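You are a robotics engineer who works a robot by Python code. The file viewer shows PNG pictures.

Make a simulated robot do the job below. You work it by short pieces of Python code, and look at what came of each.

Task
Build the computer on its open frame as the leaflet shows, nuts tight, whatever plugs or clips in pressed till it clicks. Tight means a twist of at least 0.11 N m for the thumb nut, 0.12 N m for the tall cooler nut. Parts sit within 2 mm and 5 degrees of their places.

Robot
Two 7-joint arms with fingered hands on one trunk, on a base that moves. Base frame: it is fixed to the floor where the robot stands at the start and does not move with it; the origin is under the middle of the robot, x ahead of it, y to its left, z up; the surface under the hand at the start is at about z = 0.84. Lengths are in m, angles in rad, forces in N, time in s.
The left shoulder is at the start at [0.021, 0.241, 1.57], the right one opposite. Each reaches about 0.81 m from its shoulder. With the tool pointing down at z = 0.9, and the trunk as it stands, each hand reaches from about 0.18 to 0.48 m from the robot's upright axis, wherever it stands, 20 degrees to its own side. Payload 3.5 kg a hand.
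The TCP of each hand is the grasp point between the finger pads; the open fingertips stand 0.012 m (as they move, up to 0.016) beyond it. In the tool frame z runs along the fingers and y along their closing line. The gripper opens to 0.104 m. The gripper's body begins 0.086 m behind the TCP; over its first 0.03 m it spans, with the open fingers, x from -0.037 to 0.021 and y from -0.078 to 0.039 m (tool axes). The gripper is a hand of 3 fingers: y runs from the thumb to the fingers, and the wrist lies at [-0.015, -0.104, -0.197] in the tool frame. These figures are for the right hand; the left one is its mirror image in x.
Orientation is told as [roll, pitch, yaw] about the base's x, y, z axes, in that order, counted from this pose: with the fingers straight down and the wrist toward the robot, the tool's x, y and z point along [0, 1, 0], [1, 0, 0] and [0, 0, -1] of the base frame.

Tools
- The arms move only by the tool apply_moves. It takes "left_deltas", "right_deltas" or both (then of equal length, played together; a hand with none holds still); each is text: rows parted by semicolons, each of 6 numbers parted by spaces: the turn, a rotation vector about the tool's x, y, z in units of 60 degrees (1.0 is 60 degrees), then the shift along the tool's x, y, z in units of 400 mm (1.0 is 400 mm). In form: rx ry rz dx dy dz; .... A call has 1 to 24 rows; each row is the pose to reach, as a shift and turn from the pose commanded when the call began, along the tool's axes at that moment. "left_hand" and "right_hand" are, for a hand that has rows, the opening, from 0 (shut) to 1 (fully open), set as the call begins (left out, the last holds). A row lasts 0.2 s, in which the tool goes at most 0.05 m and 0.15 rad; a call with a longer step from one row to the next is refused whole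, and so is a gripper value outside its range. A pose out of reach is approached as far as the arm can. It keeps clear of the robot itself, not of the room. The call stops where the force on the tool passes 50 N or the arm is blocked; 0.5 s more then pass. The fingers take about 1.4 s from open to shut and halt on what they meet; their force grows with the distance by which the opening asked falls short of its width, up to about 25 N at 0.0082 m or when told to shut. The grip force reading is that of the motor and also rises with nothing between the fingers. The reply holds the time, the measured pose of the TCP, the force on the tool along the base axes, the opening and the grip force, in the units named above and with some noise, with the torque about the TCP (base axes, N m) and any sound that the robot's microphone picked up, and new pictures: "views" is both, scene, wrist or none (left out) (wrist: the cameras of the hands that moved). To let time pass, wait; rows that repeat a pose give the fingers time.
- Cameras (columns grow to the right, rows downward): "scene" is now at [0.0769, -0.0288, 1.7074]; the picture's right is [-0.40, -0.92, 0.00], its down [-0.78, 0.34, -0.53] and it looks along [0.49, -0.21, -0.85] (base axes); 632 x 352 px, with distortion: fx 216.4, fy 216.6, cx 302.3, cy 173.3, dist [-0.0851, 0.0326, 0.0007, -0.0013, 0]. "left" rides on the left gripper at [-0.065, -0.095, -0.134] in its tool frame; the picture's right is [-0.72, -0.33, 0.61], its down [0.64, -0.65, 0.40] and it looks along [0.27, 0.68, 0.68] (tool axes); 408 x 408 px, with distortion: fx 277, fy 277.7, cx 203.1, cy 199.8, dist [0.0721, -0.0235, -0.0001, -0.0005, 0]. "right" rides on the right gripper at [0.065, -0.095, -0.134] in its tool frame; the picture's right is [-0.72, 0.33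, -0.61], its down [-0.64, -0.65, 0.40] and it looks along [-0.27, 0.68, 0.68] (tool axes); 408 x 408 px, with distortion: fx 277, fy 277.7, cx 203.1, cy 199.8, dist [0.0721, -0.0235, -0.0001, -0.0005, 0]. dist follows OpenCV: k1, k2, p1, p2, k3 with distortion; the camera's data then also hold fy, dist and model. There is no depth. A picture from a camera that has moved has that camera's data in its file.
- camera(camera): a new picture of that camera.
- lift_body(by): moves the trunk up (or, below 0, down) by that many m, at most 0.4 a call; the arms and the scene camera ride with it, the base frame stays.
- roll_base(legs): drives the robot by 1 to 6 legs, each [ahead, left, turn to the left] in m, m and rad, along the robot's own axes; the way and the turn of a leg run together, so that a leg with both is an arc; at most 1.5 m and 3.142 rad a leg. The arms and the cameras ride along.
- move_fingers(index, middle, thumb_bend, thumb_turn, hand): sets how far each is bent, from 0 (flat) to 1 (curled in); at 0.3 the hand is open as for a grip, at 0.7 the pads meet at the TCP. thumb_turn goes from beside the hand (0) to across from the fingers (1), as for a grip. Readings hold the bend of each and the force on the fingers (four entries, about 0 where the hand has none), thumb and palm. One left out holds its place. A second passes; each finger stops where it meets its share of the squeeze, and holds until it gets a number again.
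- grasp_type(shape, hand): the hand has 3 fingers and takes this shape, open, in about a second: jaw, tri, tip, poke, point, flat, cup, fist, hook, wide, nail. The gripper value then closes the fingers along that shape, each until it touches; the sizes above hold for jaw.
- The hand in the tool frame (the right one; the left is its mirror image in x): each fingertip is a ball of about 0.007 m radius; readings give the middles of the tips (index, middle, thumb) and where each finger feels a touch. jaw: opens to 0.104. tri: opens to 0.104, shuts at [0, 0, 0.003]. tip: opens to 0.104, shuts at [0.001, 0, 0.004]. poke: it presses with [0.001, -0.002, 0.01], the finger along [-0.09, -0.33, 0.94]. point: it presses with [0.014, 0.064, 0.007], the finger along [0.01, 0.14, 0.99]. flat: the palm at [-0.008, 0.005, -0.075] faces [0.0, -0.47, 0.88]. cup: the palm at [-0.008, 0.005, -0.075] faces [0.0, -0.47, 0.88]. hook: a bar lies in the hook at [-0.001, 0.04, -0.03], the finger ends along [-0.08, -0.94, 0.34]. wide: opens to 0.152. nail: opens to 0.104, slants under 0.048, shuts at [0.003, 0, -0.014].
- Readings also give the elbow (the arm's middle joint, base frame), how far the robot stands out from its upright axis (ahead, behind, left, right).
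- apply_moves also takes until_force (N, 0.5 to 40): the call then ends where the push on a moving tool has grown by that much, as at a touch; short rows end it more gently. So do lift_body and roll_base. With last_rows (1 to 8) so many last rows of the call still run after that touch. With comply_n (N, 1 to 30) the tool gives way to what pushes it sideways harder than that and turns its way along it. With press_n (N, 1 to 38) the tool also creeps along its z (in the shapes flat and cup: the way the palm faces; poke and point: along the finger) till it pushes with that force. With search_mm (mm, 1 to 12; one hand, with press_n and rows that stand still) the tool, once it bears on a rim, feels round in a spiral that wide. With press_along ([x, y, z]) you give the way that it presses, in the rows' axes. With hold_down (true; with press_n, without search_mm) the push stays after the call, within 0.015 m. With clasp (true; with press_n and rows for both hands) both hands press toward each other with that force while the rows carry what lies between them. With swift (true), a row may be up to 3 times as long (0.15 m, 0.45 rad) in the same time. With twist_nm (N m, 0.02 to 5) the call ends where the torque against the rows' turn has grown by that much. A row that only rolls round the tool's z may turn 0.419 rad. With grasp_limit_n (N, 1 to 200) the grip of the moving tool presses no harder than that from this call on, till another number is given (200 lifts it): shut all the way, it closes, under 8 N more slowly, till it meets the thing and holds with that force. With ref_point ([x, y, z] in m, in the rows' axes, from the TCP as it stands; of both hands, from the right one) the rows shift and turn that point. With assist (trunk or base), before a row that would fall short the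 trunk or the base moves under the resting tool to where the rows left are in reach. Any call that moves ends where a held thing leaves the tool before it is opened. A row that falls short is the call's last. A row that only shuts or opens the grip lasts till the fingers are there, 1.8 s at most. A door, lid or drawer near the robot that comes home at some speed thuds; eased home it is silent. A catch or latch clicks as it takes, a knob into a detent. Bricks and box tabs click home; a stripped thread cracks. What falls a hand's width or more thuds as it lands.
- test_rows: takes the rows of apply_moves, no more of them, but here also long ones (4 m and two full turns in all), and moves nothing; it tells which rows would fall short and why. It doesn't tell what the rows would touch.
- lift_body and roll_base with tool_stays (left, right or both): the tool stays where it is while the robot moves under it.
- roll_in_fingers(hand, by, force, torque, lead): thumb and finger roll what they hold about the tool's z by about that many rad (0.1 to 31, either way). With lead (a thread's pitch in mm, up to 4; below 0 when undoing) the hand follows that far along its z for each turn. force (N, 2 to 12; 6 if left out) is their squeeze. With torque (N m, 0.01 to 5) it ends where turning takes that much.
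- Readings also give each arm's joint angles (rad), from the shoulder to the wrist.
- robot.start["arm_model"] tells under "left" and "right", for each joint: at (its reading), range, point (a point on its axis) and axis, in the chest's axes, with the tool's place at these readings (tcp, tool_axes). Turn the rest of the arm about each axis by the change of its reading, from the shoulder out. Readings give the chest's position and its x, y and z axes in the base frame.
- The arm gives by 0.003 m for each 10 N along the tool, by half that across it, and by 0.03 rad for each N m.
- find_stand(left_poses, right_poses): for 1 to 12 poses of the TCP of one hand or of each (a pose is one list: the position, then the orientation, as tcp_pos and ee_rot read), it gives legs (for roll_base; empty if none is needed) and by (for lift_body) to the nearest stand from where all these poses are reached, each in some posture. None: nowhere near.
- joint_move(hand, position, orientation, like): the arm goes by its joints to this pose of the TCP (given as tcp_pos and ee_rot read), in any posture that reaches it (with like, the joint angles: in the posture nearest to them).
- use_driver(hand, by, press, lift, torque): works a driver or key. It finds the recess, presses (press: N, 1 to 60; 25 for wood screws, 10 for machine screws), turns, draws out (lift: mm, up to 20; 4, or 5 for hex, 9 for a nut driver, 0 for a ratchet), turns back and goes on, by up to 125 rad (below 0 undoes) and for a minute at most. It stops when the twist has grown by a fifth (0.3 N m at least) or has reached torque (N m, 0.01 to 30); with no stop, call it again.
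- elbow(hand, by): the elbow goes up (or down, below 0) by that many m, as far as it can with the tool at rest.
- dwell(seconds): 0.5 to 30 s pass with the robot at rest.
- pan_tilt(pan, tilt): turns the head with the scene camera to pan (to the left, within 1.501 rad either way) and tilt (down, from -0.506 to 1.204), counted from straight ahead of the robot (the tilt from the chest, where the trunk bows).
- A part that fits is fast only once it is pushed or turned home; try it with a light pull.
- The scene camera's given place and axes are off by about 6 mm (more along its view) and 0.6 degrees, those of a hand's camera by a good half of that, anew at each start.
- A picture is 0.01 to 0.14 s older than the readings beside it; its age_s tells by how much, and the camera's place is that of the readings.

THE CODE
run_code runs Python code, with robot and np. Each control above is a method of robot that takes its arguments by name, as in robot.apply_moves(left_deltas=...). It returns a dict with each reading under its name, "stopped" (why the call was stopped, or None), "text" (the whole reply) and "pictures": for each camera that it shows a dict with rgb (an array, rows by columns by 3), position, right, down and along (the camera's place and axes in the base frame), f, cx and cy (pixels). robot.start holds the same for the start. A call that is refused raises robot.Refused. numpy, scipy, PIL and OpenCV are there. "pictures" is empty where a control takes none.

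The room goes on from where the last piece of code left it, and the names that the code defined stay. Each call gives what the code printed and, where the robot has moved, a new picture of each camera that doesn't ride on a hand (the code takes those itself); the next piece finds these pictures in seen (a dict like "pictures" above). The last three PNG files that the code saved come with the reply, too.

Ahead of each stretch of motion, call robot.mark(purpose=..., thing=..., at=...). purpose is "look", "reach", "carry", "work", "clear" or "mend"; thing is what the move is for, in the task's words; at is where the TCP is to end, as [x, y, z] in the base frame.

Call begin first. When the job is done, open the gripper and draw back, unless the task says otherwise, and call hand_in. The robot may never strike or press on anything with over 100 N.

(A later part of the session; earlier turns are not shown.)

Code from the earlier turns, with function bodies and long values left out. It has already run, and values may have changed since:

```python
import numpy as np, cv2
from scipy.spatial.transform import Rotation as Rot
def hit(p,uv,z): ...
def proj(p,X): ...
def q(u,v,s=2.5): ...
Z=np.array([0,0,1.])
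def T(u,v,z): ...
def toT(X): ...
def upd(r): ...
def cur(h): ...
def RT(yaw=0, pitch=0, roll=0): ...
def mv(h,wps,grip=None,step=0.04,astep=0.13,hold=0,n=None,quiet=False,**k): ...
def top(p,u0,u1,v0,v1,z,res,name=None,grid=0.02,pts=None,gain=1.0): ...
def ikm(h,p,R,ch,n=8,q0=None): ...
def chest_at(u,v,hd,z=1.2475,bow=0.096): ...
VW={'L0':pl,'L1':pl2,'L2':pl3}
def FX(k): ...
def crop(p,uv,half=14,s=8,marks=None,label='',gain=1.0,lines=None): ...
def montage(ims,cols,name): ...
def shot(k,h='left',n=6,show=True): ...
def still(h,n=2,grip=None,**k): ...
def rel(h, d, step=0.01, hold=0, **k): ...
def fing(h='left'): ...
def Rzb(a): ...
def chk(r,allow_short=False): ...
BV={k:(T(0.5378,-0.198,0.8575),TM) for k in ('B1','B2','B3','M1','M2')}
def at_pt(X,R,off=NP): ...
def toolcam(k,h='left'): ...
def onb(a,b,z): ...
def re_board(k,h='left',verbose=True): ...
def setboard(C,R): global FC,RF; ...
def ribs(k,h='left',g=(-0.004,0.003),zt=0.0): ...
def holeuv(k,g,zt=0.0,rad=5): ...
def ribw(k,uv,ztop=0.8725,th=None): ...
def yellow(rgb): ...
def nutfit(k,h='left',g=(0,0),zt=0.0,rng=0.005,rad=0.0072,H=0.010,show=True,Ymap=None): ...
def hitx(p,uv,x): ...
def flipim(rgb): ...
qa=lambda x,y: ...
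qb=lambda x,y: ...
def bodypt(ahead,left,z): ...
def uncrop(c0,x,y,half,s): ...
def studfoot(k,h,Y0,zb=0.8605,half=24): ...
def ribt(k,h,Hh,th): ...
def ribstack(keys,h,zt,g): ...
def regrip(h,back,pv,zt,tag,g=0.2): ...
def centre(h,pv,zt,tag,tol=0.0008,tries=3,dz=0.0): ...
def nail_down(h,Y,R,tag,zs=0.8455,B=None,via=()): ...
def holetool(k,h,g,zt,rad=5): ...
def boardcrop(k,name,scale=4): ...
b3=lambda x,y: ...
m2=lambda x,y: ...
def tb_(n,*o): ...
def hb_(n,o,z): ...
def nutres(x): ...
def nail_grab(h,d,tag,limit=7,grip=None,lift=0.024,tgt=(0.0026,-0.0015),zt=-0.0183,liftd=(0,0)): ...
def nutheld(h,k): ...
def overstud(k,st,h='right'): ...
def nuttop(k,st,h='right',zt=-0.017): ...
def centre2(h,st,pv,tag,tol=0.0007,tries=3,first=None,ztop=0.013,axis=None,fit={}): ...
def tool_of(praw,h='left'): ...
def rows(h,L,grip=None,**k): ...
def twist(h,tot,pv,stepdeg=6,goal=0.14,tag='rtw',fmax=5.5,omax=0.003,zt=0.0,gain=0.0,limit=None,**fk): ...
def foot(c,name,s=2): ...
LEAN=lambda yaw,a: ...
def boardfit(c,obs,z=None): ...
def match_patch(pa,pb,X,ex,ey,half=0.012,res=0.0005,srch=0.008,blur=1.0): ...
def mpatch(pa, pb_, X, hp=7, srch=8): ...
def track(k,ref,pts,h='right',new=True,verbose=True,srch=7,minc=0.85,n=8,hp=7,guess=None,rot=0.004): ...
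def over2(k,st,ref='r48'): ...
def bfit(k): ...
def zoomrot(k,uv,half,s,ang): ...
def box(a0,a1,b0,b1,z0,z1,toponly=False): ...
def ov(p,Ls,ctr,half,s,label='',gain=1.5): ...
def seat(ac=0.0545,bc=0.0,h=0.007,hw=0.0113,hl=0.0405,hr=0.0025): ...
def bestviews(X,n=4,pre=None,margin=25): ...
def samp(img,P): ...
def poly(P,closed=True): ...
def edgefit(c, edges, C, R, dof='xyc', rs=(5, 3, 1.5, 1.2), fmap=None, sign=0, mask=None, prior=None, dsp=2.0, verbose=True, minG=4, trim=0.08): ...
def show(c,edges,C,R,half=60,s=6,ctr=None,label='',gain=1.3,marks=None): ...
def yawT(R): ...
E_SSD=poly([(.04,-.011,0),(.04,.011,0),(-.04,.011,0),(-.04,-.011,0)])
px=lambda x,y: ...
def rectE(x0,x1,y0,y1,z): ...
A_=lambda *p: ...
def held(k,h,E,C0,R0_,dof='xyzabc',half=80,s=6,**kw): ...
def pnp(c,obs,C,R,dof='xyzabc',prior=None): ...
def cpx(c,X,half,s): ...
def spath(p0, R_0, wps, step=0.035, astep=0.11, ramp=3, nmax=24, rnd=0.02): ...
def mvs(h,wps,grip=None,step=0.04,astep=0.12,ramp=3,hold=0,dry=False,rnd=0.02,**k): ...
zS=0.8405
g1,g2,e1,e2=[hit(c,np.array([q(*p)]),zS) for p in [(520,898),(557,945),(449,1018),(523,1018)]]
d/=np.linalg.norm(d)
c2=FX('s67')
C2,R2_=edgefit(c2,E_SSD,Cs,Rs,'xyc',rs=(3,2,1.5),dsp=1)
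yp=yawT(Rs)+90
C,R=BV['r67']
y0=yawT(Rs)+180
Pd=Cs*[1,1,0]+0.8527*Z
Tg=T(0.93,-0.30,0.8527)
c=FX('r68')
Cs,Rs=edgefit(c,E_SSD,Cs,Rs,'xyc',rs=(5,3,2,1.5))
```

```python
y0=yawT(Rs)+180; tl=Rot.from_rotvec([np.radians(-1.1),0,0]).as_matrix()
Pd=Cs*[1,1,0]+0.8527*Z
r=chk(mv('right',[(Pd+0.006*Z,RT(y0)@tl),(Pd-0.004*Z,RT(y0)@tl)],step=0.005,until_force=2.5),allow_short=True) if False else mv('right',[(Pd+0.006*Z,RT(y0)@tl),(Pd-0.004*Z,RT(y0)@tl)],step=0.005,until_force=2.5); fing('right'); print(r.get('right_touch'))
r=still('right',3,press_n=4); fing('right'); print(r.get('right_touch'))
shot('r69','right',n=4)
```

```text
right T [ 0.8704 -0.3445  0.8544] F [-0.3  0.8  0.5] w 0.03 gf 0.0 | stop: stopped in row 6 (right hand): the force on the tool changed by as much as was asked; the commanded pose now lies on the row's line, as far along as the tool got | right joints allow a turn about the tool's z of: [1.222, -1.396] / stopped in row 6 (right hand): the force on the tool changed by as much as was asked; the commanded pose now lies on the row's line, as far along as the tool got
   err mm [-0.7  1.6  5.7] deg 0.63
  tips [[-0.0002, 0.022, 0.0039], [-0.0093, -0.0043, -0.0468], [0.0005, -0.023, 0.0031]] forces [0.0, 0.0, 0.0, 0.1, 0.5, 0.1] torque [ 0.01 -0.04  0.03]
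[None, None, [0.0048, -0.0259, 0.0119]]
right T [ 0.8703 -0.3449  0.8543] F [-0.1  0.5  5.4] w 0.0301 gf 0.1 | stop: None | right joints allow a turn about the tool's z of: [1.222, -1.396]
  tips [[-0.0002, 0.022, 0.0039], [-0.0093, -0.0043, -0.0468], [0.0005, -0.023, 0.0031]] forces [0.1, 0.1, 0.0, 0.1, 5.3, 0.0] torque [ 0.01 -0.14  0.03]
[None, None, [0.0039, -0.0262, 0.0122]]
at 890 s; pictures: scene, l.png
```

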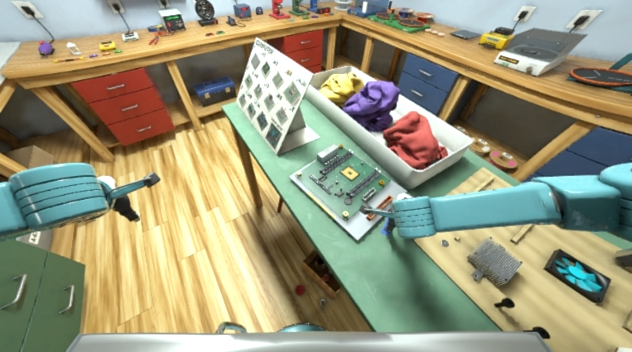

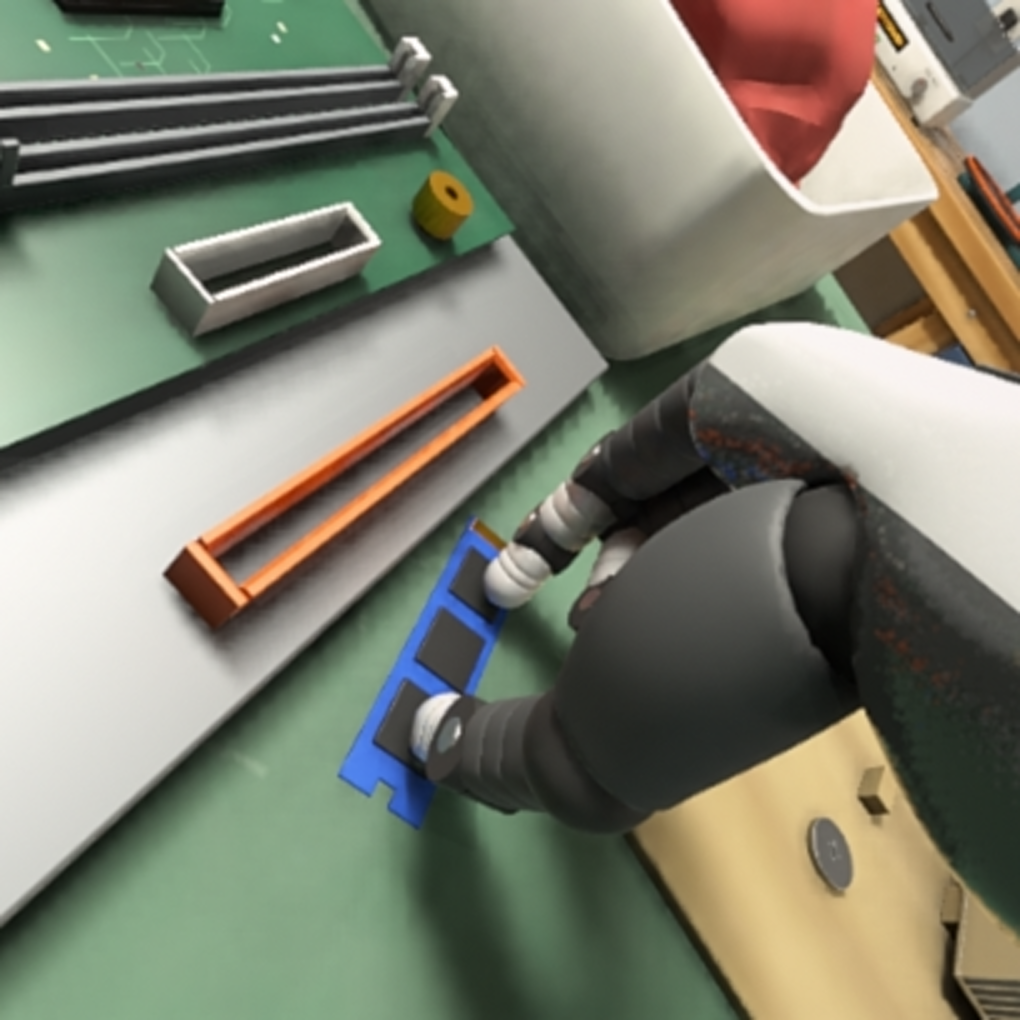

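```python
r=rows('right',[(0.7,0,0,0,0,0),(1.4,0,0,0,0,0),(1.4,0,0,0,0,0),(1.4,0,0,0,0,0)],press_n=4,ref_point=[0.003,-0.026,0.012]); fing('right'); print(r.get('right_touch'))
p,R=cur('right')
r=rows('right',[(0,0,0,-0.004*i,-0.002*i,0) for i in range(1,6)],press_n=4); fing('right'); print(r.get('right_touch'))
shot('r70','right',n=4)
```

```text
right T [ 0.8698 -0.3464  0.8547] F [ 0.3 -0.8  3.8] w 0.0309 gf 0.1 | stop: None | right joints allow a turn about the tool's z of: [1.222, -1.396]
  tips [[0.0002, 0.0205, 0.0036], [-0.0093, -0.0043, -0.0468], [0.0005, -0.023, 0.0031]] forces [4.1, 0.1, 0.0, 0.0, 0.1, 0.0] torque [-0.06  0.08  0.03]
[[0.0033, 0.0229, 0.0123], None, None]
right T [ 0.8716 -0.3241  0.8557] F [-0.8 -0.6  4.6] w 0.0306 gf 0.0 | stop: None | right joints allow a turn about the tool's z of: [1.047, -1.396]
  tips [[0.0006, 0.0217, 0.0044], [-0.0093, -0.0043, -0.0468], [0.0005, -0.023, 0.0031]] forces [4.4, 0.0, 0.0, 0.1, 0.0, 0.0] torque [-0.07  0.13  0.  ]
[[0.0025, 0.0245, 0.012], None, None]
at 893 s; pictures: scene, l.png
```

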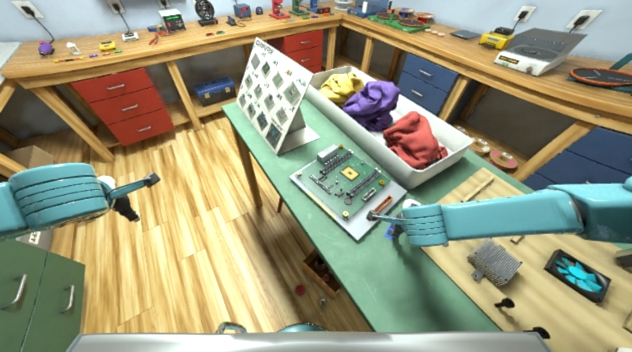

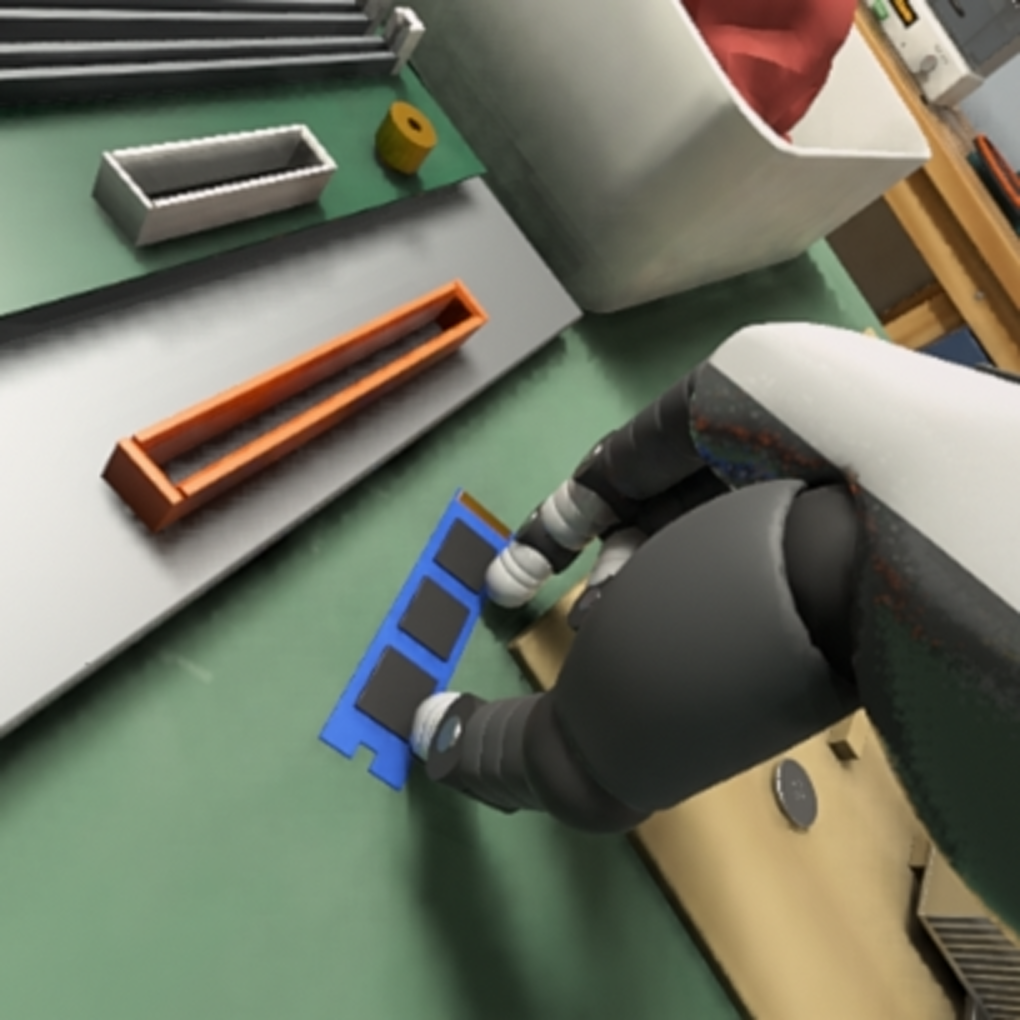

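```python
c=FX('r70')
cs=[hit(c,np.array([q(*p)]),zS) for p in [(460,489),(320,737),(397,790)]]
d=(cs[0]-cs[1]); print(np.linalg.norm(d)); Rs=Rzb(np.arctan2(*toT(d)[[1,0]])); Cs=(cs[0]+cs[2])/2
Cs,Rs=edgefit(c,E_SSD,Cs,Rs,'xyc',rs=(2,1.5)); print(toT(Cs),yawT(Rs))
y0=yawT(Rs)+180; tl=Rot.from_rotvec([np.radians(-0.4),0,0]).as_matrix(); Re=RT(y0)@tl
NE=A_(0.0002,-0.0005,0.012)
Pe=at_pt(Cs*[1,1,0]+0.8405*Z,Re,NE)[0]
robot.mark(purpose='reach',thing='SSD',at=list(Pe))
p,R=cur('right')
r=chk(mv('right',[(p+0.008*Z,R)],step=0.008))
r=chk(mv('right',[(Pe+0.007*Z,Re)],grip=0.68,step=0.005,hold=3)); fing('right')
shot('r71','right',n=6); c=FX('r71'); Cs,Rs=edgefit(c,E_SSD,Cs,Rs,'xyc',rs=(4,2,1.5)); pt,Rt=tool_of(VW['r71'],'right'); print(toT(Cs),yawT(Rs),(Rt.T@(Cs-pt)*1e3).round(1),(Rt.T@Rs[:,0]).round(3)); show(c,E_SSD,Cs,Rs,100,5).save('m.png')
```

```text
0.08031393475314404
edgefit n 131/144 med 0.24 px; shift [0.3 0.2 0. ] turn [0.   0.   0.19] per edge [0.5, 0.0, 0.1, 0.5]
[ 0.8715 -0.3355  0.8405] -156.96899384550284
right T [ 0.8709 -0.3233  0.8602] F [ 1.   0.5 -0.2] w 0.0299 gf 0.1 | stop: None | right joints allow a turn about the tool's z of: [1.047, -1.396]
   err mm [-0.7  0.8 -3.5] deg 0.3
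right T [ 0.8725 -0.3344  0.8597] F [-0.4  0.5 -0.3] w 0.0712 gf 0.0 | stop: None | right joints allow a turn about the tool's z of: [1.047, -1.396]
   err mm [1.5 1.  0.2] deg 0.36
  tips [[-0.0002, 0.0419, 0.0042], [-0.0093, -0.0043, -0.0468], [0.0001, -0.0431, 0.003]] forces [0.0, 0.0, 0.0, 0.1, 0.0, 0.0] torque [ 0.01  0.03 -0.02]
edgefit n 134/144 med 0.30 px; shift [ 0.2 -0.8  0. ] turn [ 0.    0.   -0.19] per edge [0.2, 0.1, 0.7, 0.6]
[ 0.871  -0.3348  0.8405] -157.15787092089306 [ 0.5  0.1 20.6] [-0.01  1.    0.01]
at 895 s; pictures: scene, l.png, m.png
```

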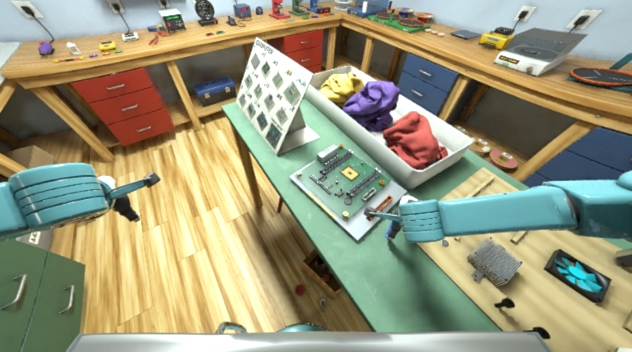

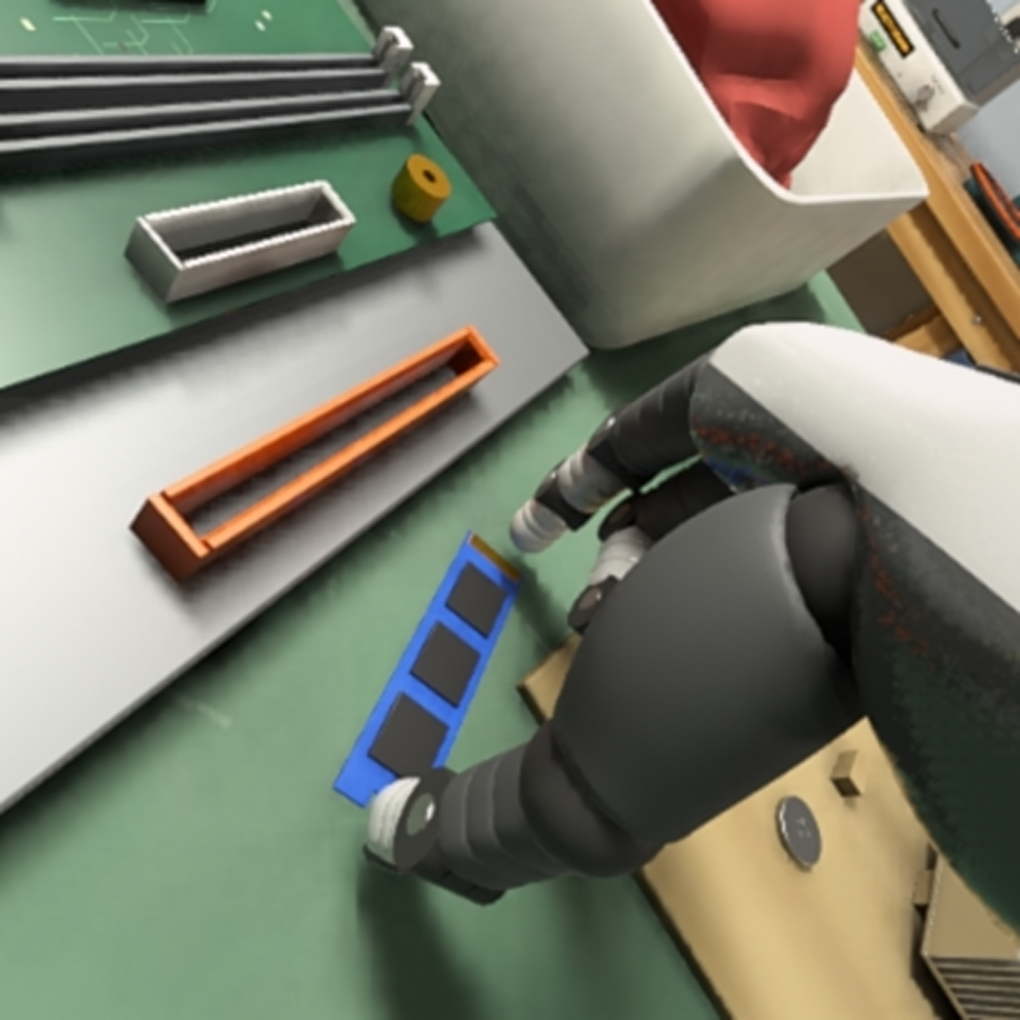

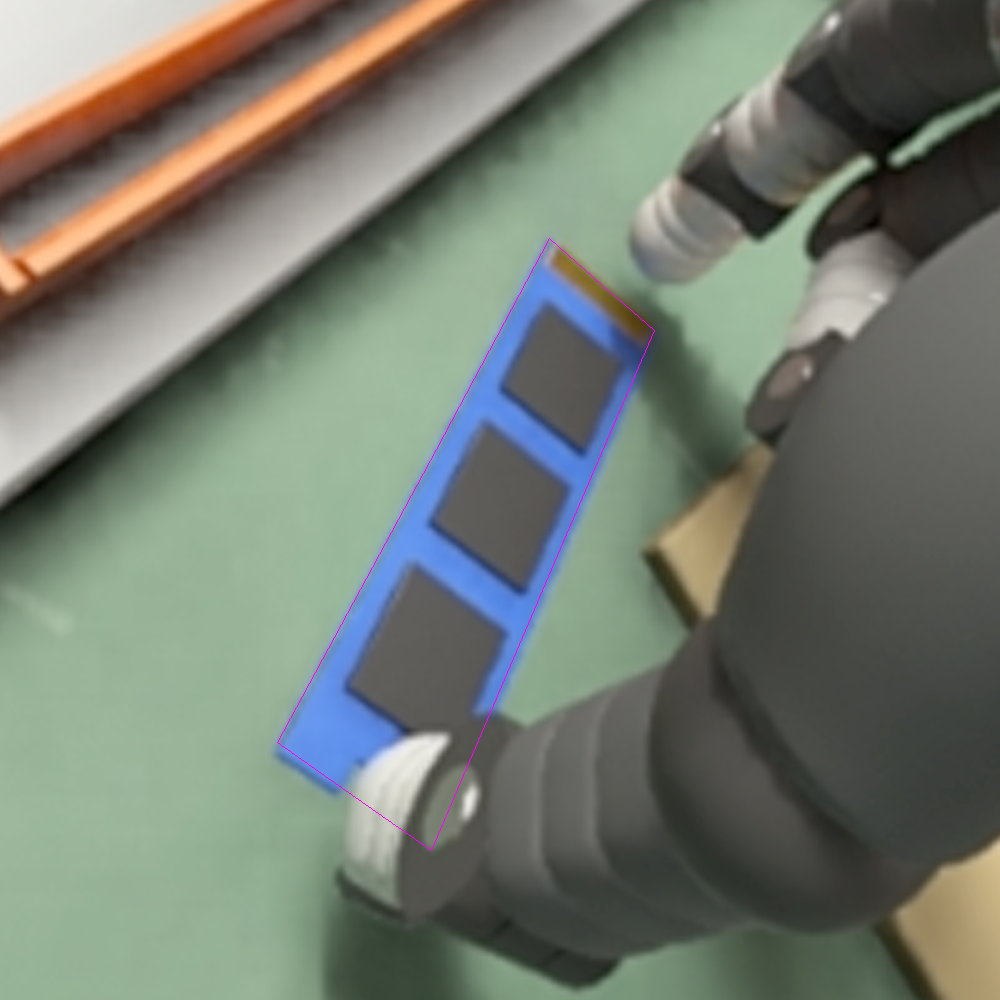

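```python
r=rows('right',[(0,0,0,0,0,0.002*i) for i in range(1,6)],until_force=2); print(r.get('right_touch'))
r=still('right',3,press_n=5); fing('right'); print(r.get('right_touch'))
shot('r72','right',n=6,show=False); c=FX('r72'); Cs,Rs=edgefit(c,E_SSD,Cs,Rs,'xyc',rs=(4,2,1.5)); pt,Rt=tool_of(VW['r72'],'right'); print(toT(Cs),yawT(Rs),(Rt.T@(Cs-pt)*1e3).round(1),(Rt.T@Rs[:,0]).round(3)); show(c,E_SSD,Cs,Rs,100,5).save('m.png')
```

```text
right T [ 0.8721 -0.3349  0.8509] F [-0.2 -0.4  1.7] w 0.0714 gf 0.0 | stop: None | right joints allow a turn about the tool's z of: [1.222, -1.396]
[[-0.0003, 0.0387, 0.0096], None, [0.0038, -0.0477, 0.0107]]
right T [ 0.8722 -0.3351  0.8506] F [ 0.3 -1.2  4.7] w 0.0713 gf 0.1 | stop: None | right joints allow a turn about the tool's z of: [1.222, -1.396]
  tips [[-0.0002, 0.0419, 0.0042], [-0.0093, -0.0043, -0.0468], [0.0001, -0.0431, 0.003]] forces [1.1, 0.1, 0.0, 0.0, 3.1, 0.1] torque [ 0.02 -0.09  0.01]
[[0.0008, 0.0397, 0.0096], None, [0.0036, -0.0471, 0.0111]]
edgefit n 126/147 med 0.25 px; shift [0.3 1.  0. ] turn [0.   0.   0.46] per edge [-0.1, 0.2, -0.1, 0.3]
[ 0.8711 -0.3359  0.8405] -156.7013624739093 [ 0.1  1.  10.5] [0.    1.    0.008]
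at 897 s; pictures: scene, m.png
```

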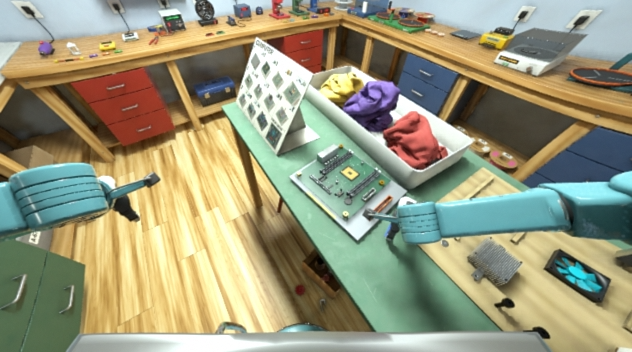

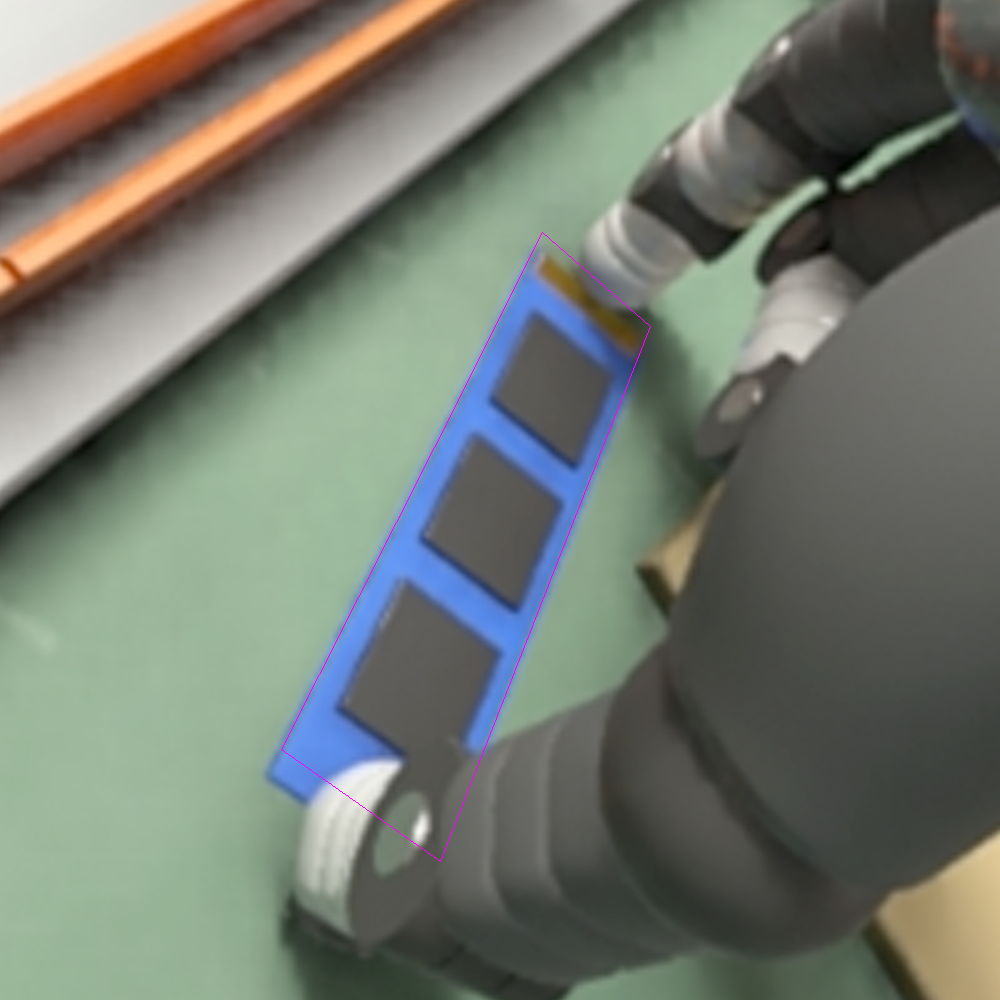

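```python
r=still('right',8,grip=0.3,grasp_limit_n=6,press_n=3); fing('right'); print(r.get('right_touch'))
shot('r73','right',n=4,show=False)
r=rel('right',(0,0,0.008),step=0.004,hold=1); fing('right'); print(r.get('right_touch'))
shot('r74','right',n=6)
```

```text
right T [ 0.8707 -0.3369  0.8526] F [-1.1 -0.4  2.4] w 0.0621 gf 5.7 | stop: None | right joints allow a turn about the tool's z of: [1.222, -1.396]
  tips [[0.0008, 0.0393, 0.0032], [-0.0083, -0.0044, -0.0558], [0.0003, -0.035, 0.0037]] forces [4.9, 0.0, 0.0, 0.0, 5.3, 0.0] torque [ 0.01 -0.06  0.01]
[[-0.0027, 0.0403, 0.0108], None, [-0.0022, -0.0367, 0.0116]]
right T [ 0.8719 -0.3373  0.8587] F [ 0.1  0.5 -0.6] w 0.0573 gf 5.2 | stop: None | right joints allow a turn about the tool's z of: [1.047, -1.396]
  tips [[0.0003, 0.0372, 0.0042], [-0.0089, -0.0027, -0.0583], [0.0004, -0.034, 0.0032]] forces [2.8, 0.0, 0.1, 0.0, 2.9, 0.1] torque [-0.02  0.02  0.02]
[[0.0015, 0.0405, 0.0125], None, [-0.0053, -0.0359, 0.0123]]
at 899 s; pictures: scene, l.png
```

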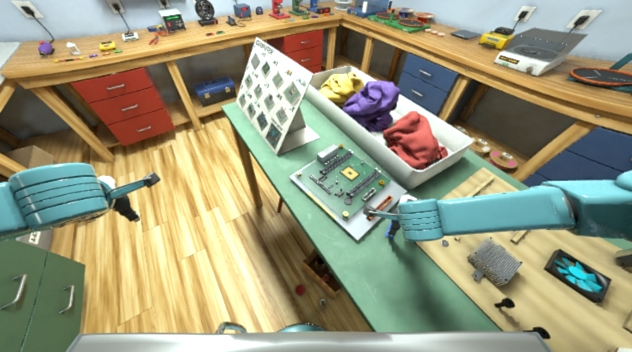

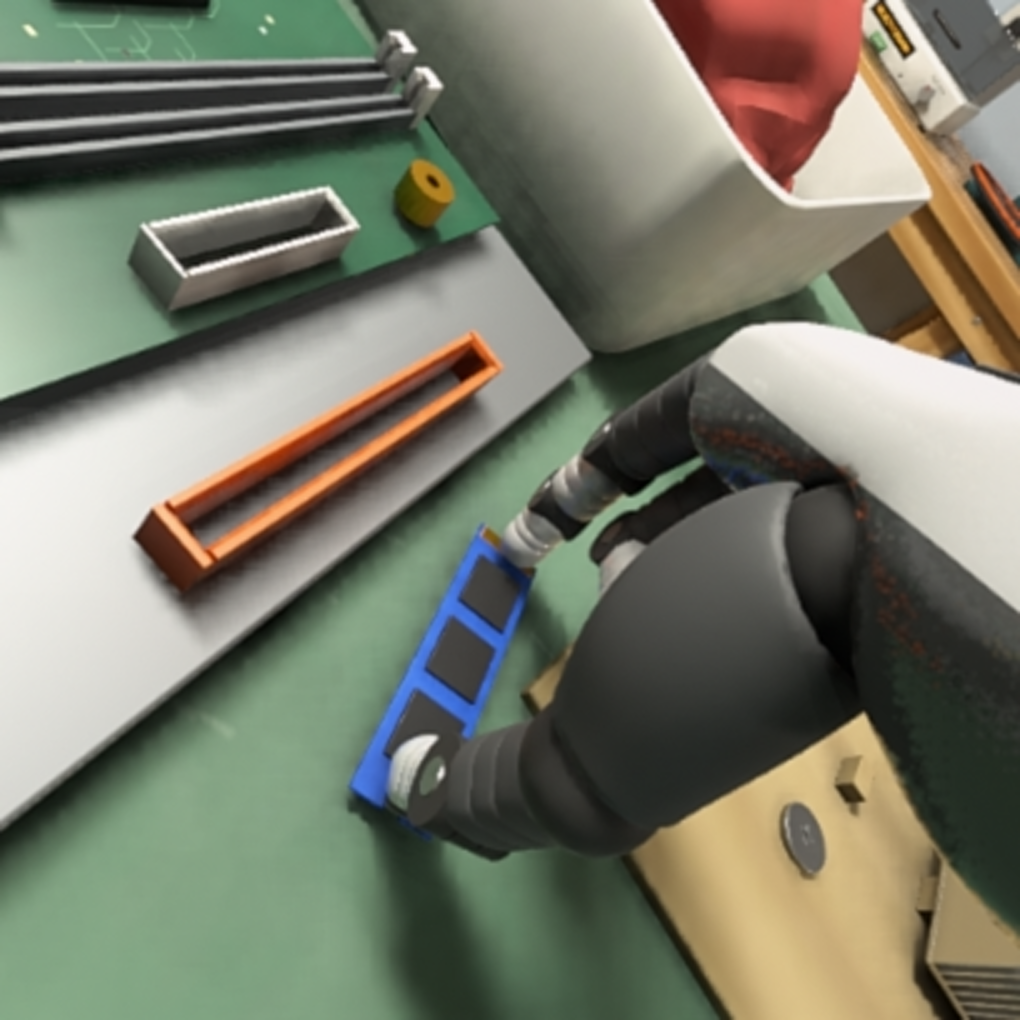

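```python
pc=toolcam('r74','right'); pc0=toolcam('r73','right')
montage([crop(pc0,proj(pc0,A_(0,0,0.011)),75,6.5,gain=1.5,label='r73'),crop(pc,proj(pc,A_(0,0,0.011)),75,6.5,gain=1.5,label='r74')],2,'a.png')
```

```text
at 899 s; pictures: a.png
```

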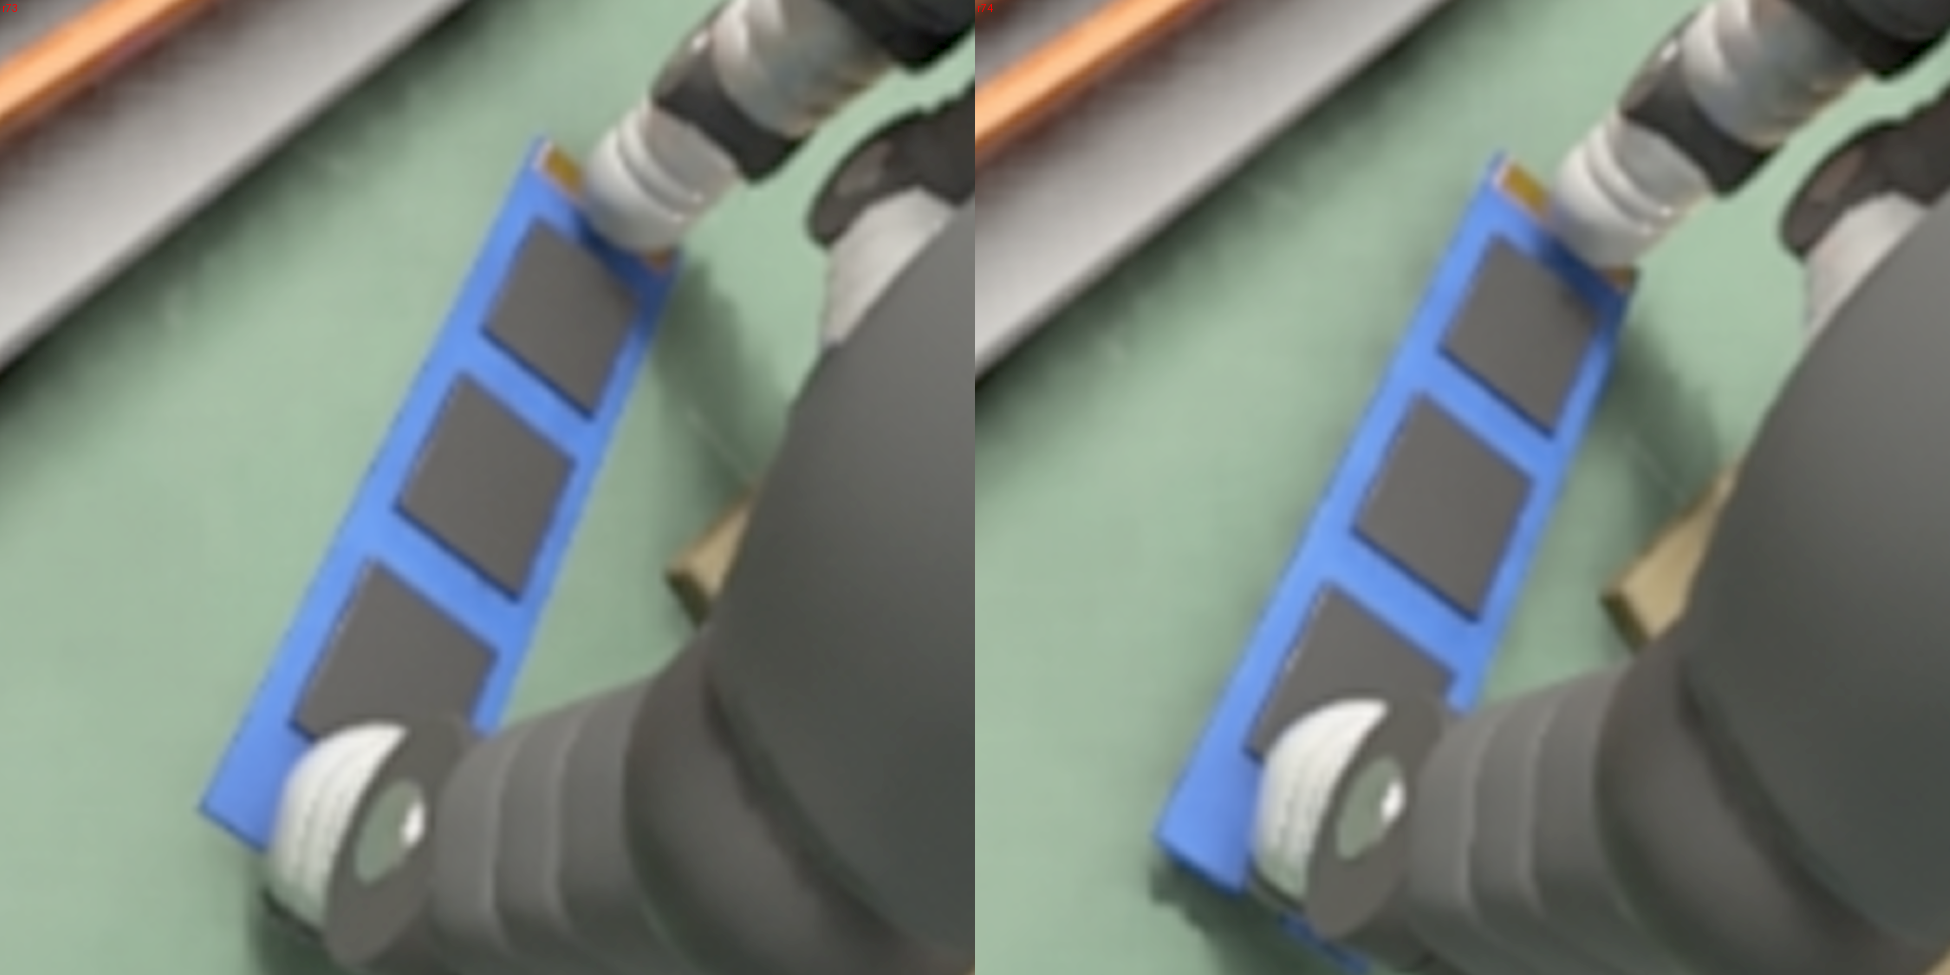

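```python
E_SSDe=[(A_(.04,.011,0),A_(-.04,.011,0)),(A_(.04,-.011,0),A_(-.018,-.011,0)),(A_(.04,.011,0),A_(.04,.005,0)),(A_(-.04,.011,-.0008),A_(-.04,.004,-.0008))]+rectE(.0139,.0300,-.0075,.0075,.0008)+rectE(-.008,.008,-.0075,.0075,.0008)
Re_=np.array([[0,1,0],[1,0,0],[0,0,-1.]]).T
P_=cpx(pc,A_(0,0,0.011),75,6.5)
obs=[((.04,.011,0),P_(1499-975,151)),((-.04,.011,0),P_(1153-975,835)),((.04,-.011,0),P_(1640-975,272)),((.0139,.0075,.0008),P_(1445-975,345)),((.0139,-.0075,.0008),P_(1555-975,430)),((-.008,.0075,.0008),P_(1356-975,523)),((-.008,-.0075,.0008),P_(1479-975,612))]
HS=pnp(pc,obs,A_(0,0,0.011),Re_); HS=held('r74','right',E_SSDe,*HS,rs=(1.5,1.2))
r=upd(robot.dwell(seconds=2)); fing('right'); print(r.get('right_touch'),r['right_gripper_width'])
shot('r75','right',n=6,show=False); HS2=held('r75','right',E_SSDe,*HS,rs=(2,1.5,1.2))
print(np.abs(VW['r75']['rgb'].astype(float)-VW['r74']['rgb']).mean())
```

```text
pnp res [ 0.   0.   0.2  0.   0.5  0.  -0.4 -0.2 -0.4  0.1  0.  -0.2 -0.   0.3]
edgefit n 170/188 med 0.11 px; shift [ 1.5 -0.8 -2.2] turn [-0.59 -1.54  0.54] per edge [0.0, 0.1, 0.1, -0.1, 0.5, 0.1, 0.5, None, 0.6, -0.0, 0.7, 0.5]
  in tool [-0.  -0.6 13.8] axes [[0.01, 1.0, -0.001], [0.999, -0.01, 0.039], [0.039, -0.002, -0.999]]
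  tips [[-0.0002, 0.0229, 0.0036], [-0.0084, -0.0037, -0.0471], [0.0, -0.0238, 0.0036]] forces [0.1, 0.1, 0.0, 0.0, 0.1, 0.0] torque [-0.    0.01  0.02]
None 0.0303
edgefit n 135/186 med 0.16 px; shift [  8.1  -6.7 -14.7] turn [-12.06  -9.14   2.28] per edge [0.0, 0.0, 0.2, -0.0, -0.3, 0.3, -0.2, 0.6, 0.0, 0.3, None, 0.2]
  in tool [-7.3  7.6 28.2] axes [[0.072, 0.986, -0.153], [0.968, -0.032, 0.249], [0.241, -0.166, -0.956]]
6.914295783672946
at 901 s; pictures: scene, m.png
```

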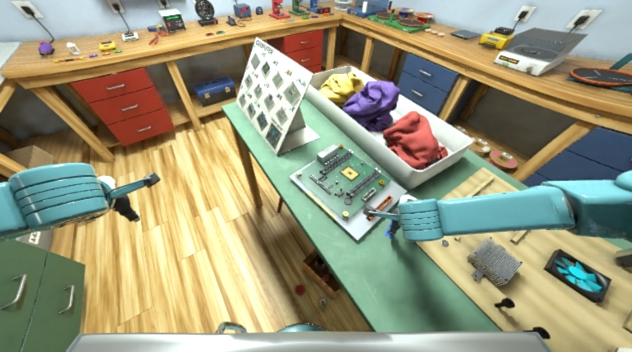

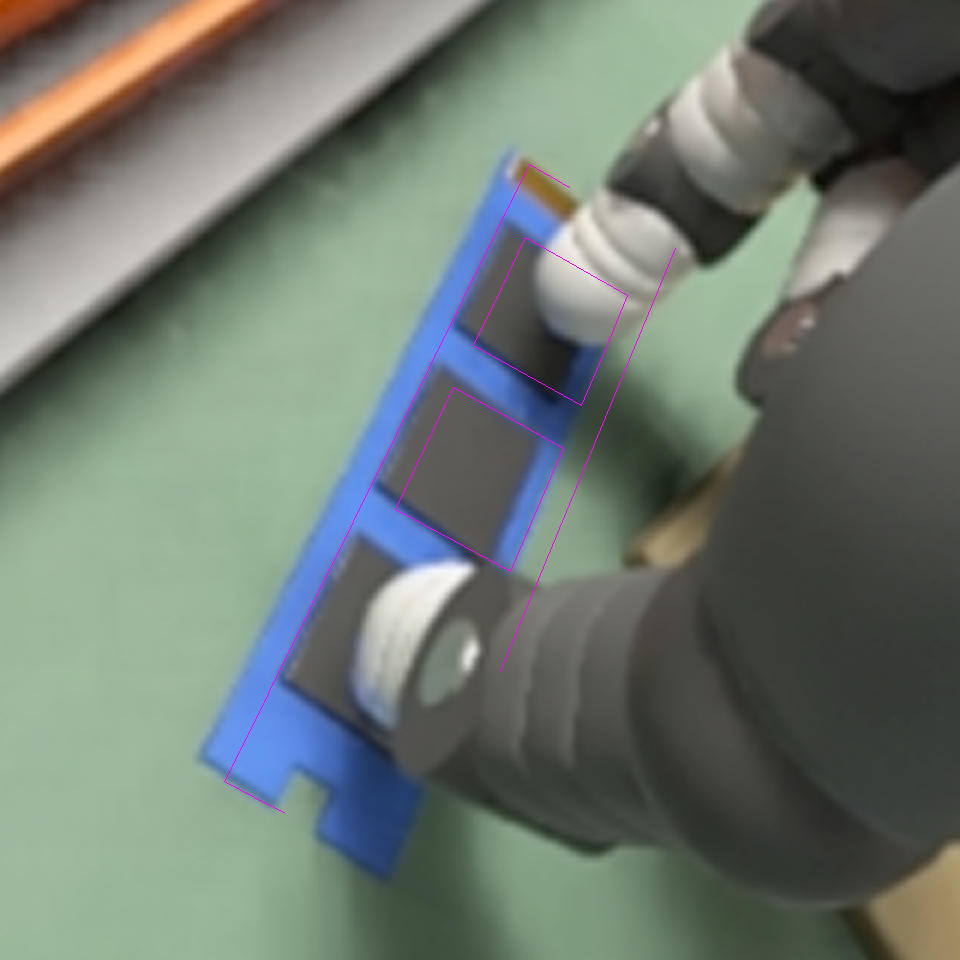

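```python
zS=0.8411
c=FX('r75'); P_=cpx(toolcam('r75','right'),HS2[0],80,6)
Cs,Rs=pnp(c,[((.04,.011,0),P_(511,148)),((-.04,.011,0),P_(200,756)),((-.04,-.011,0),P_(390,878))],Cs*[1,1,0]+zS*Z,Rs,'xyc'); Cs,Rs=edgefit(c,E_SSD,Cs,Rs,'xyc',rs=(1.5,1.2)); print(toT(Cs),yawT(Rs))
y0=yawT(Rs)+180; Re=RT(y0)@tl
Pe=at_pt(Cs*[1,1,0]+0.8398*Z,Re,A_(0.0002,-0.0005,0.011))[0]
robot.mark(purpose='mend',thing='SSD',at=list(T(0.925,-0.30,0.852)))
r=chk(mv('right',[(Pe+0.007*Z,Re)],grip=0.72,step=0.005,hold=4))
r=rows('right',[(0,0,0,0,0,0.002*i) for i in range(1,6)],until_force=2); print(r.get('right_touch'))
r=still('right',8,grip=0.5,grasp_limit_n=5,press_n=3); fing('right'); print(r.get('right_touch'))
shot('r76','right',n=4)
```

```text
pnp res [-0.2  0.   0.5 -0.2 -0.4  0.2]
edgefit n 128/142 med 0.17 px; shift [0.2 0.2 0. ] turn [ 0.    0.   -0.24] per edge [0.2, 0.1, 0.5, 0.4]
[ 0.8689 -0.3377  0.8411] -156.34704331819356
right T [ 0.8675 -0.3363  0.8587] F [-0.3  0.1  0.5] w 0.0731 gf 0.1 | stop: None | right joints allow a turn about the tool's z of: [1.222, -1.396]
   err mm [-0.9  1.3  0.9] deg 0.41
right T [ 0.8679 -0.3359  0.8514] F [-0.2 -0.3  0.2] w 0.0732 gf 0.1 | stop: stopped in row 5 (right hand): the force on the tool changed by as much as was asked; the commanded pose now lies on the row's line, as far along as the tool got | right joints allow a turn about the tool's z of: [1.222, -1.396] / stopped in row 5 (right hand): the force on the tool changed by as much as was asked; the commanded pose now lies on the row's line, as far along as the tool got
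[None, None, [0.0044, -0.0512, 0.0107]]
right T [ 0.8667 -0.3359  0.853 ] F [-0.9  0.2  3.2] w 0.0568 gf 5.4 | stop: None | right joints allow a turn about the tool's z of: [1.222, -1.396]
  tips [[0.0004, 0.0353, 0.004], [-0.0097, -0.004, -0.0564], [0.0004, -0.0363, 0.0024]] forces [3.0, 0.0, 0.0, 0.0, 4.2, 0.0] torque [ 0.03 -0.08 -0.01]
[[-0.0038, 0.0376, 0.0107], None, [-0.002, -0.0381, 0.0109]]
at 906 s; pictures: scene, l.png
```

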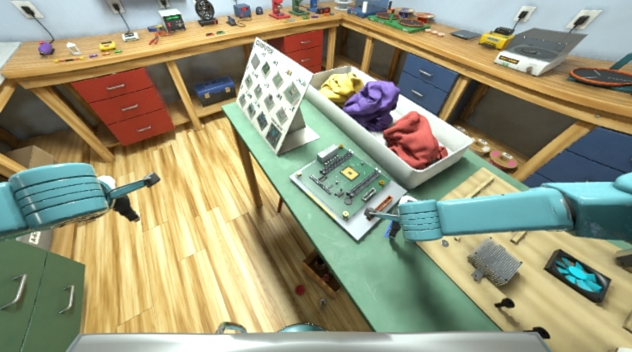

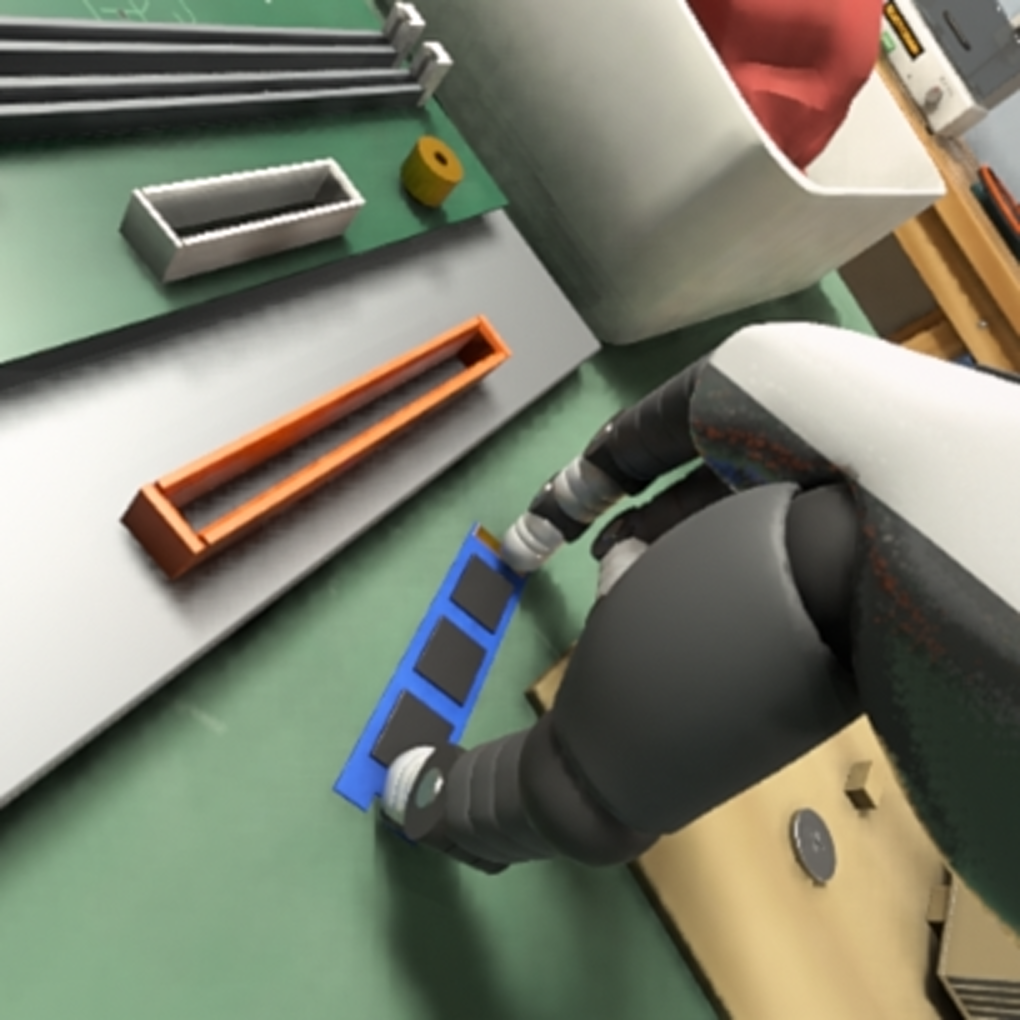

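```python
p,R=cur('right'); zz=p[2]
Rz_=lambda d:Rot.from_rotvec([0,0,np.radians(d)]).as_matrix()
r=mvs('right',[(T(0.905,-0.319,zz),Rz_(12)@R),(T(0.925,-0.300,zz),Rz_(80)@R)],step=0.01,astep=0.1,rnd=0.005,press_n=2.5); fing('right'); print(r.get('right_touch'))
shot('r77','right',n=4)
```

```text
right T [ 0.9255 -0.299   0.8519] F [-0.2 -0.5  2.4] w 0.0568 gf 5.2 | stop: None | right joints allow a turn about the tool's z of: [2.094, -0.175]
   err mm [ 0.5  1.  -1.1] deg 0.66
  tips [[0.0004, 0.0353, 0.004], [-0.0097, -0.004, -0.0564], [0.0004, -0.0363, 0.0024]] forces [3.7, 0.1, 0.0, 0.1, 4.2, 0.0] torque [ 0.03  0.03 -0.06]
[[-0.004, 0.0369, 0.011], None, [-0.003, -0.0375, 0.0112]]
at 910 s; pictures: scene, l.png
```

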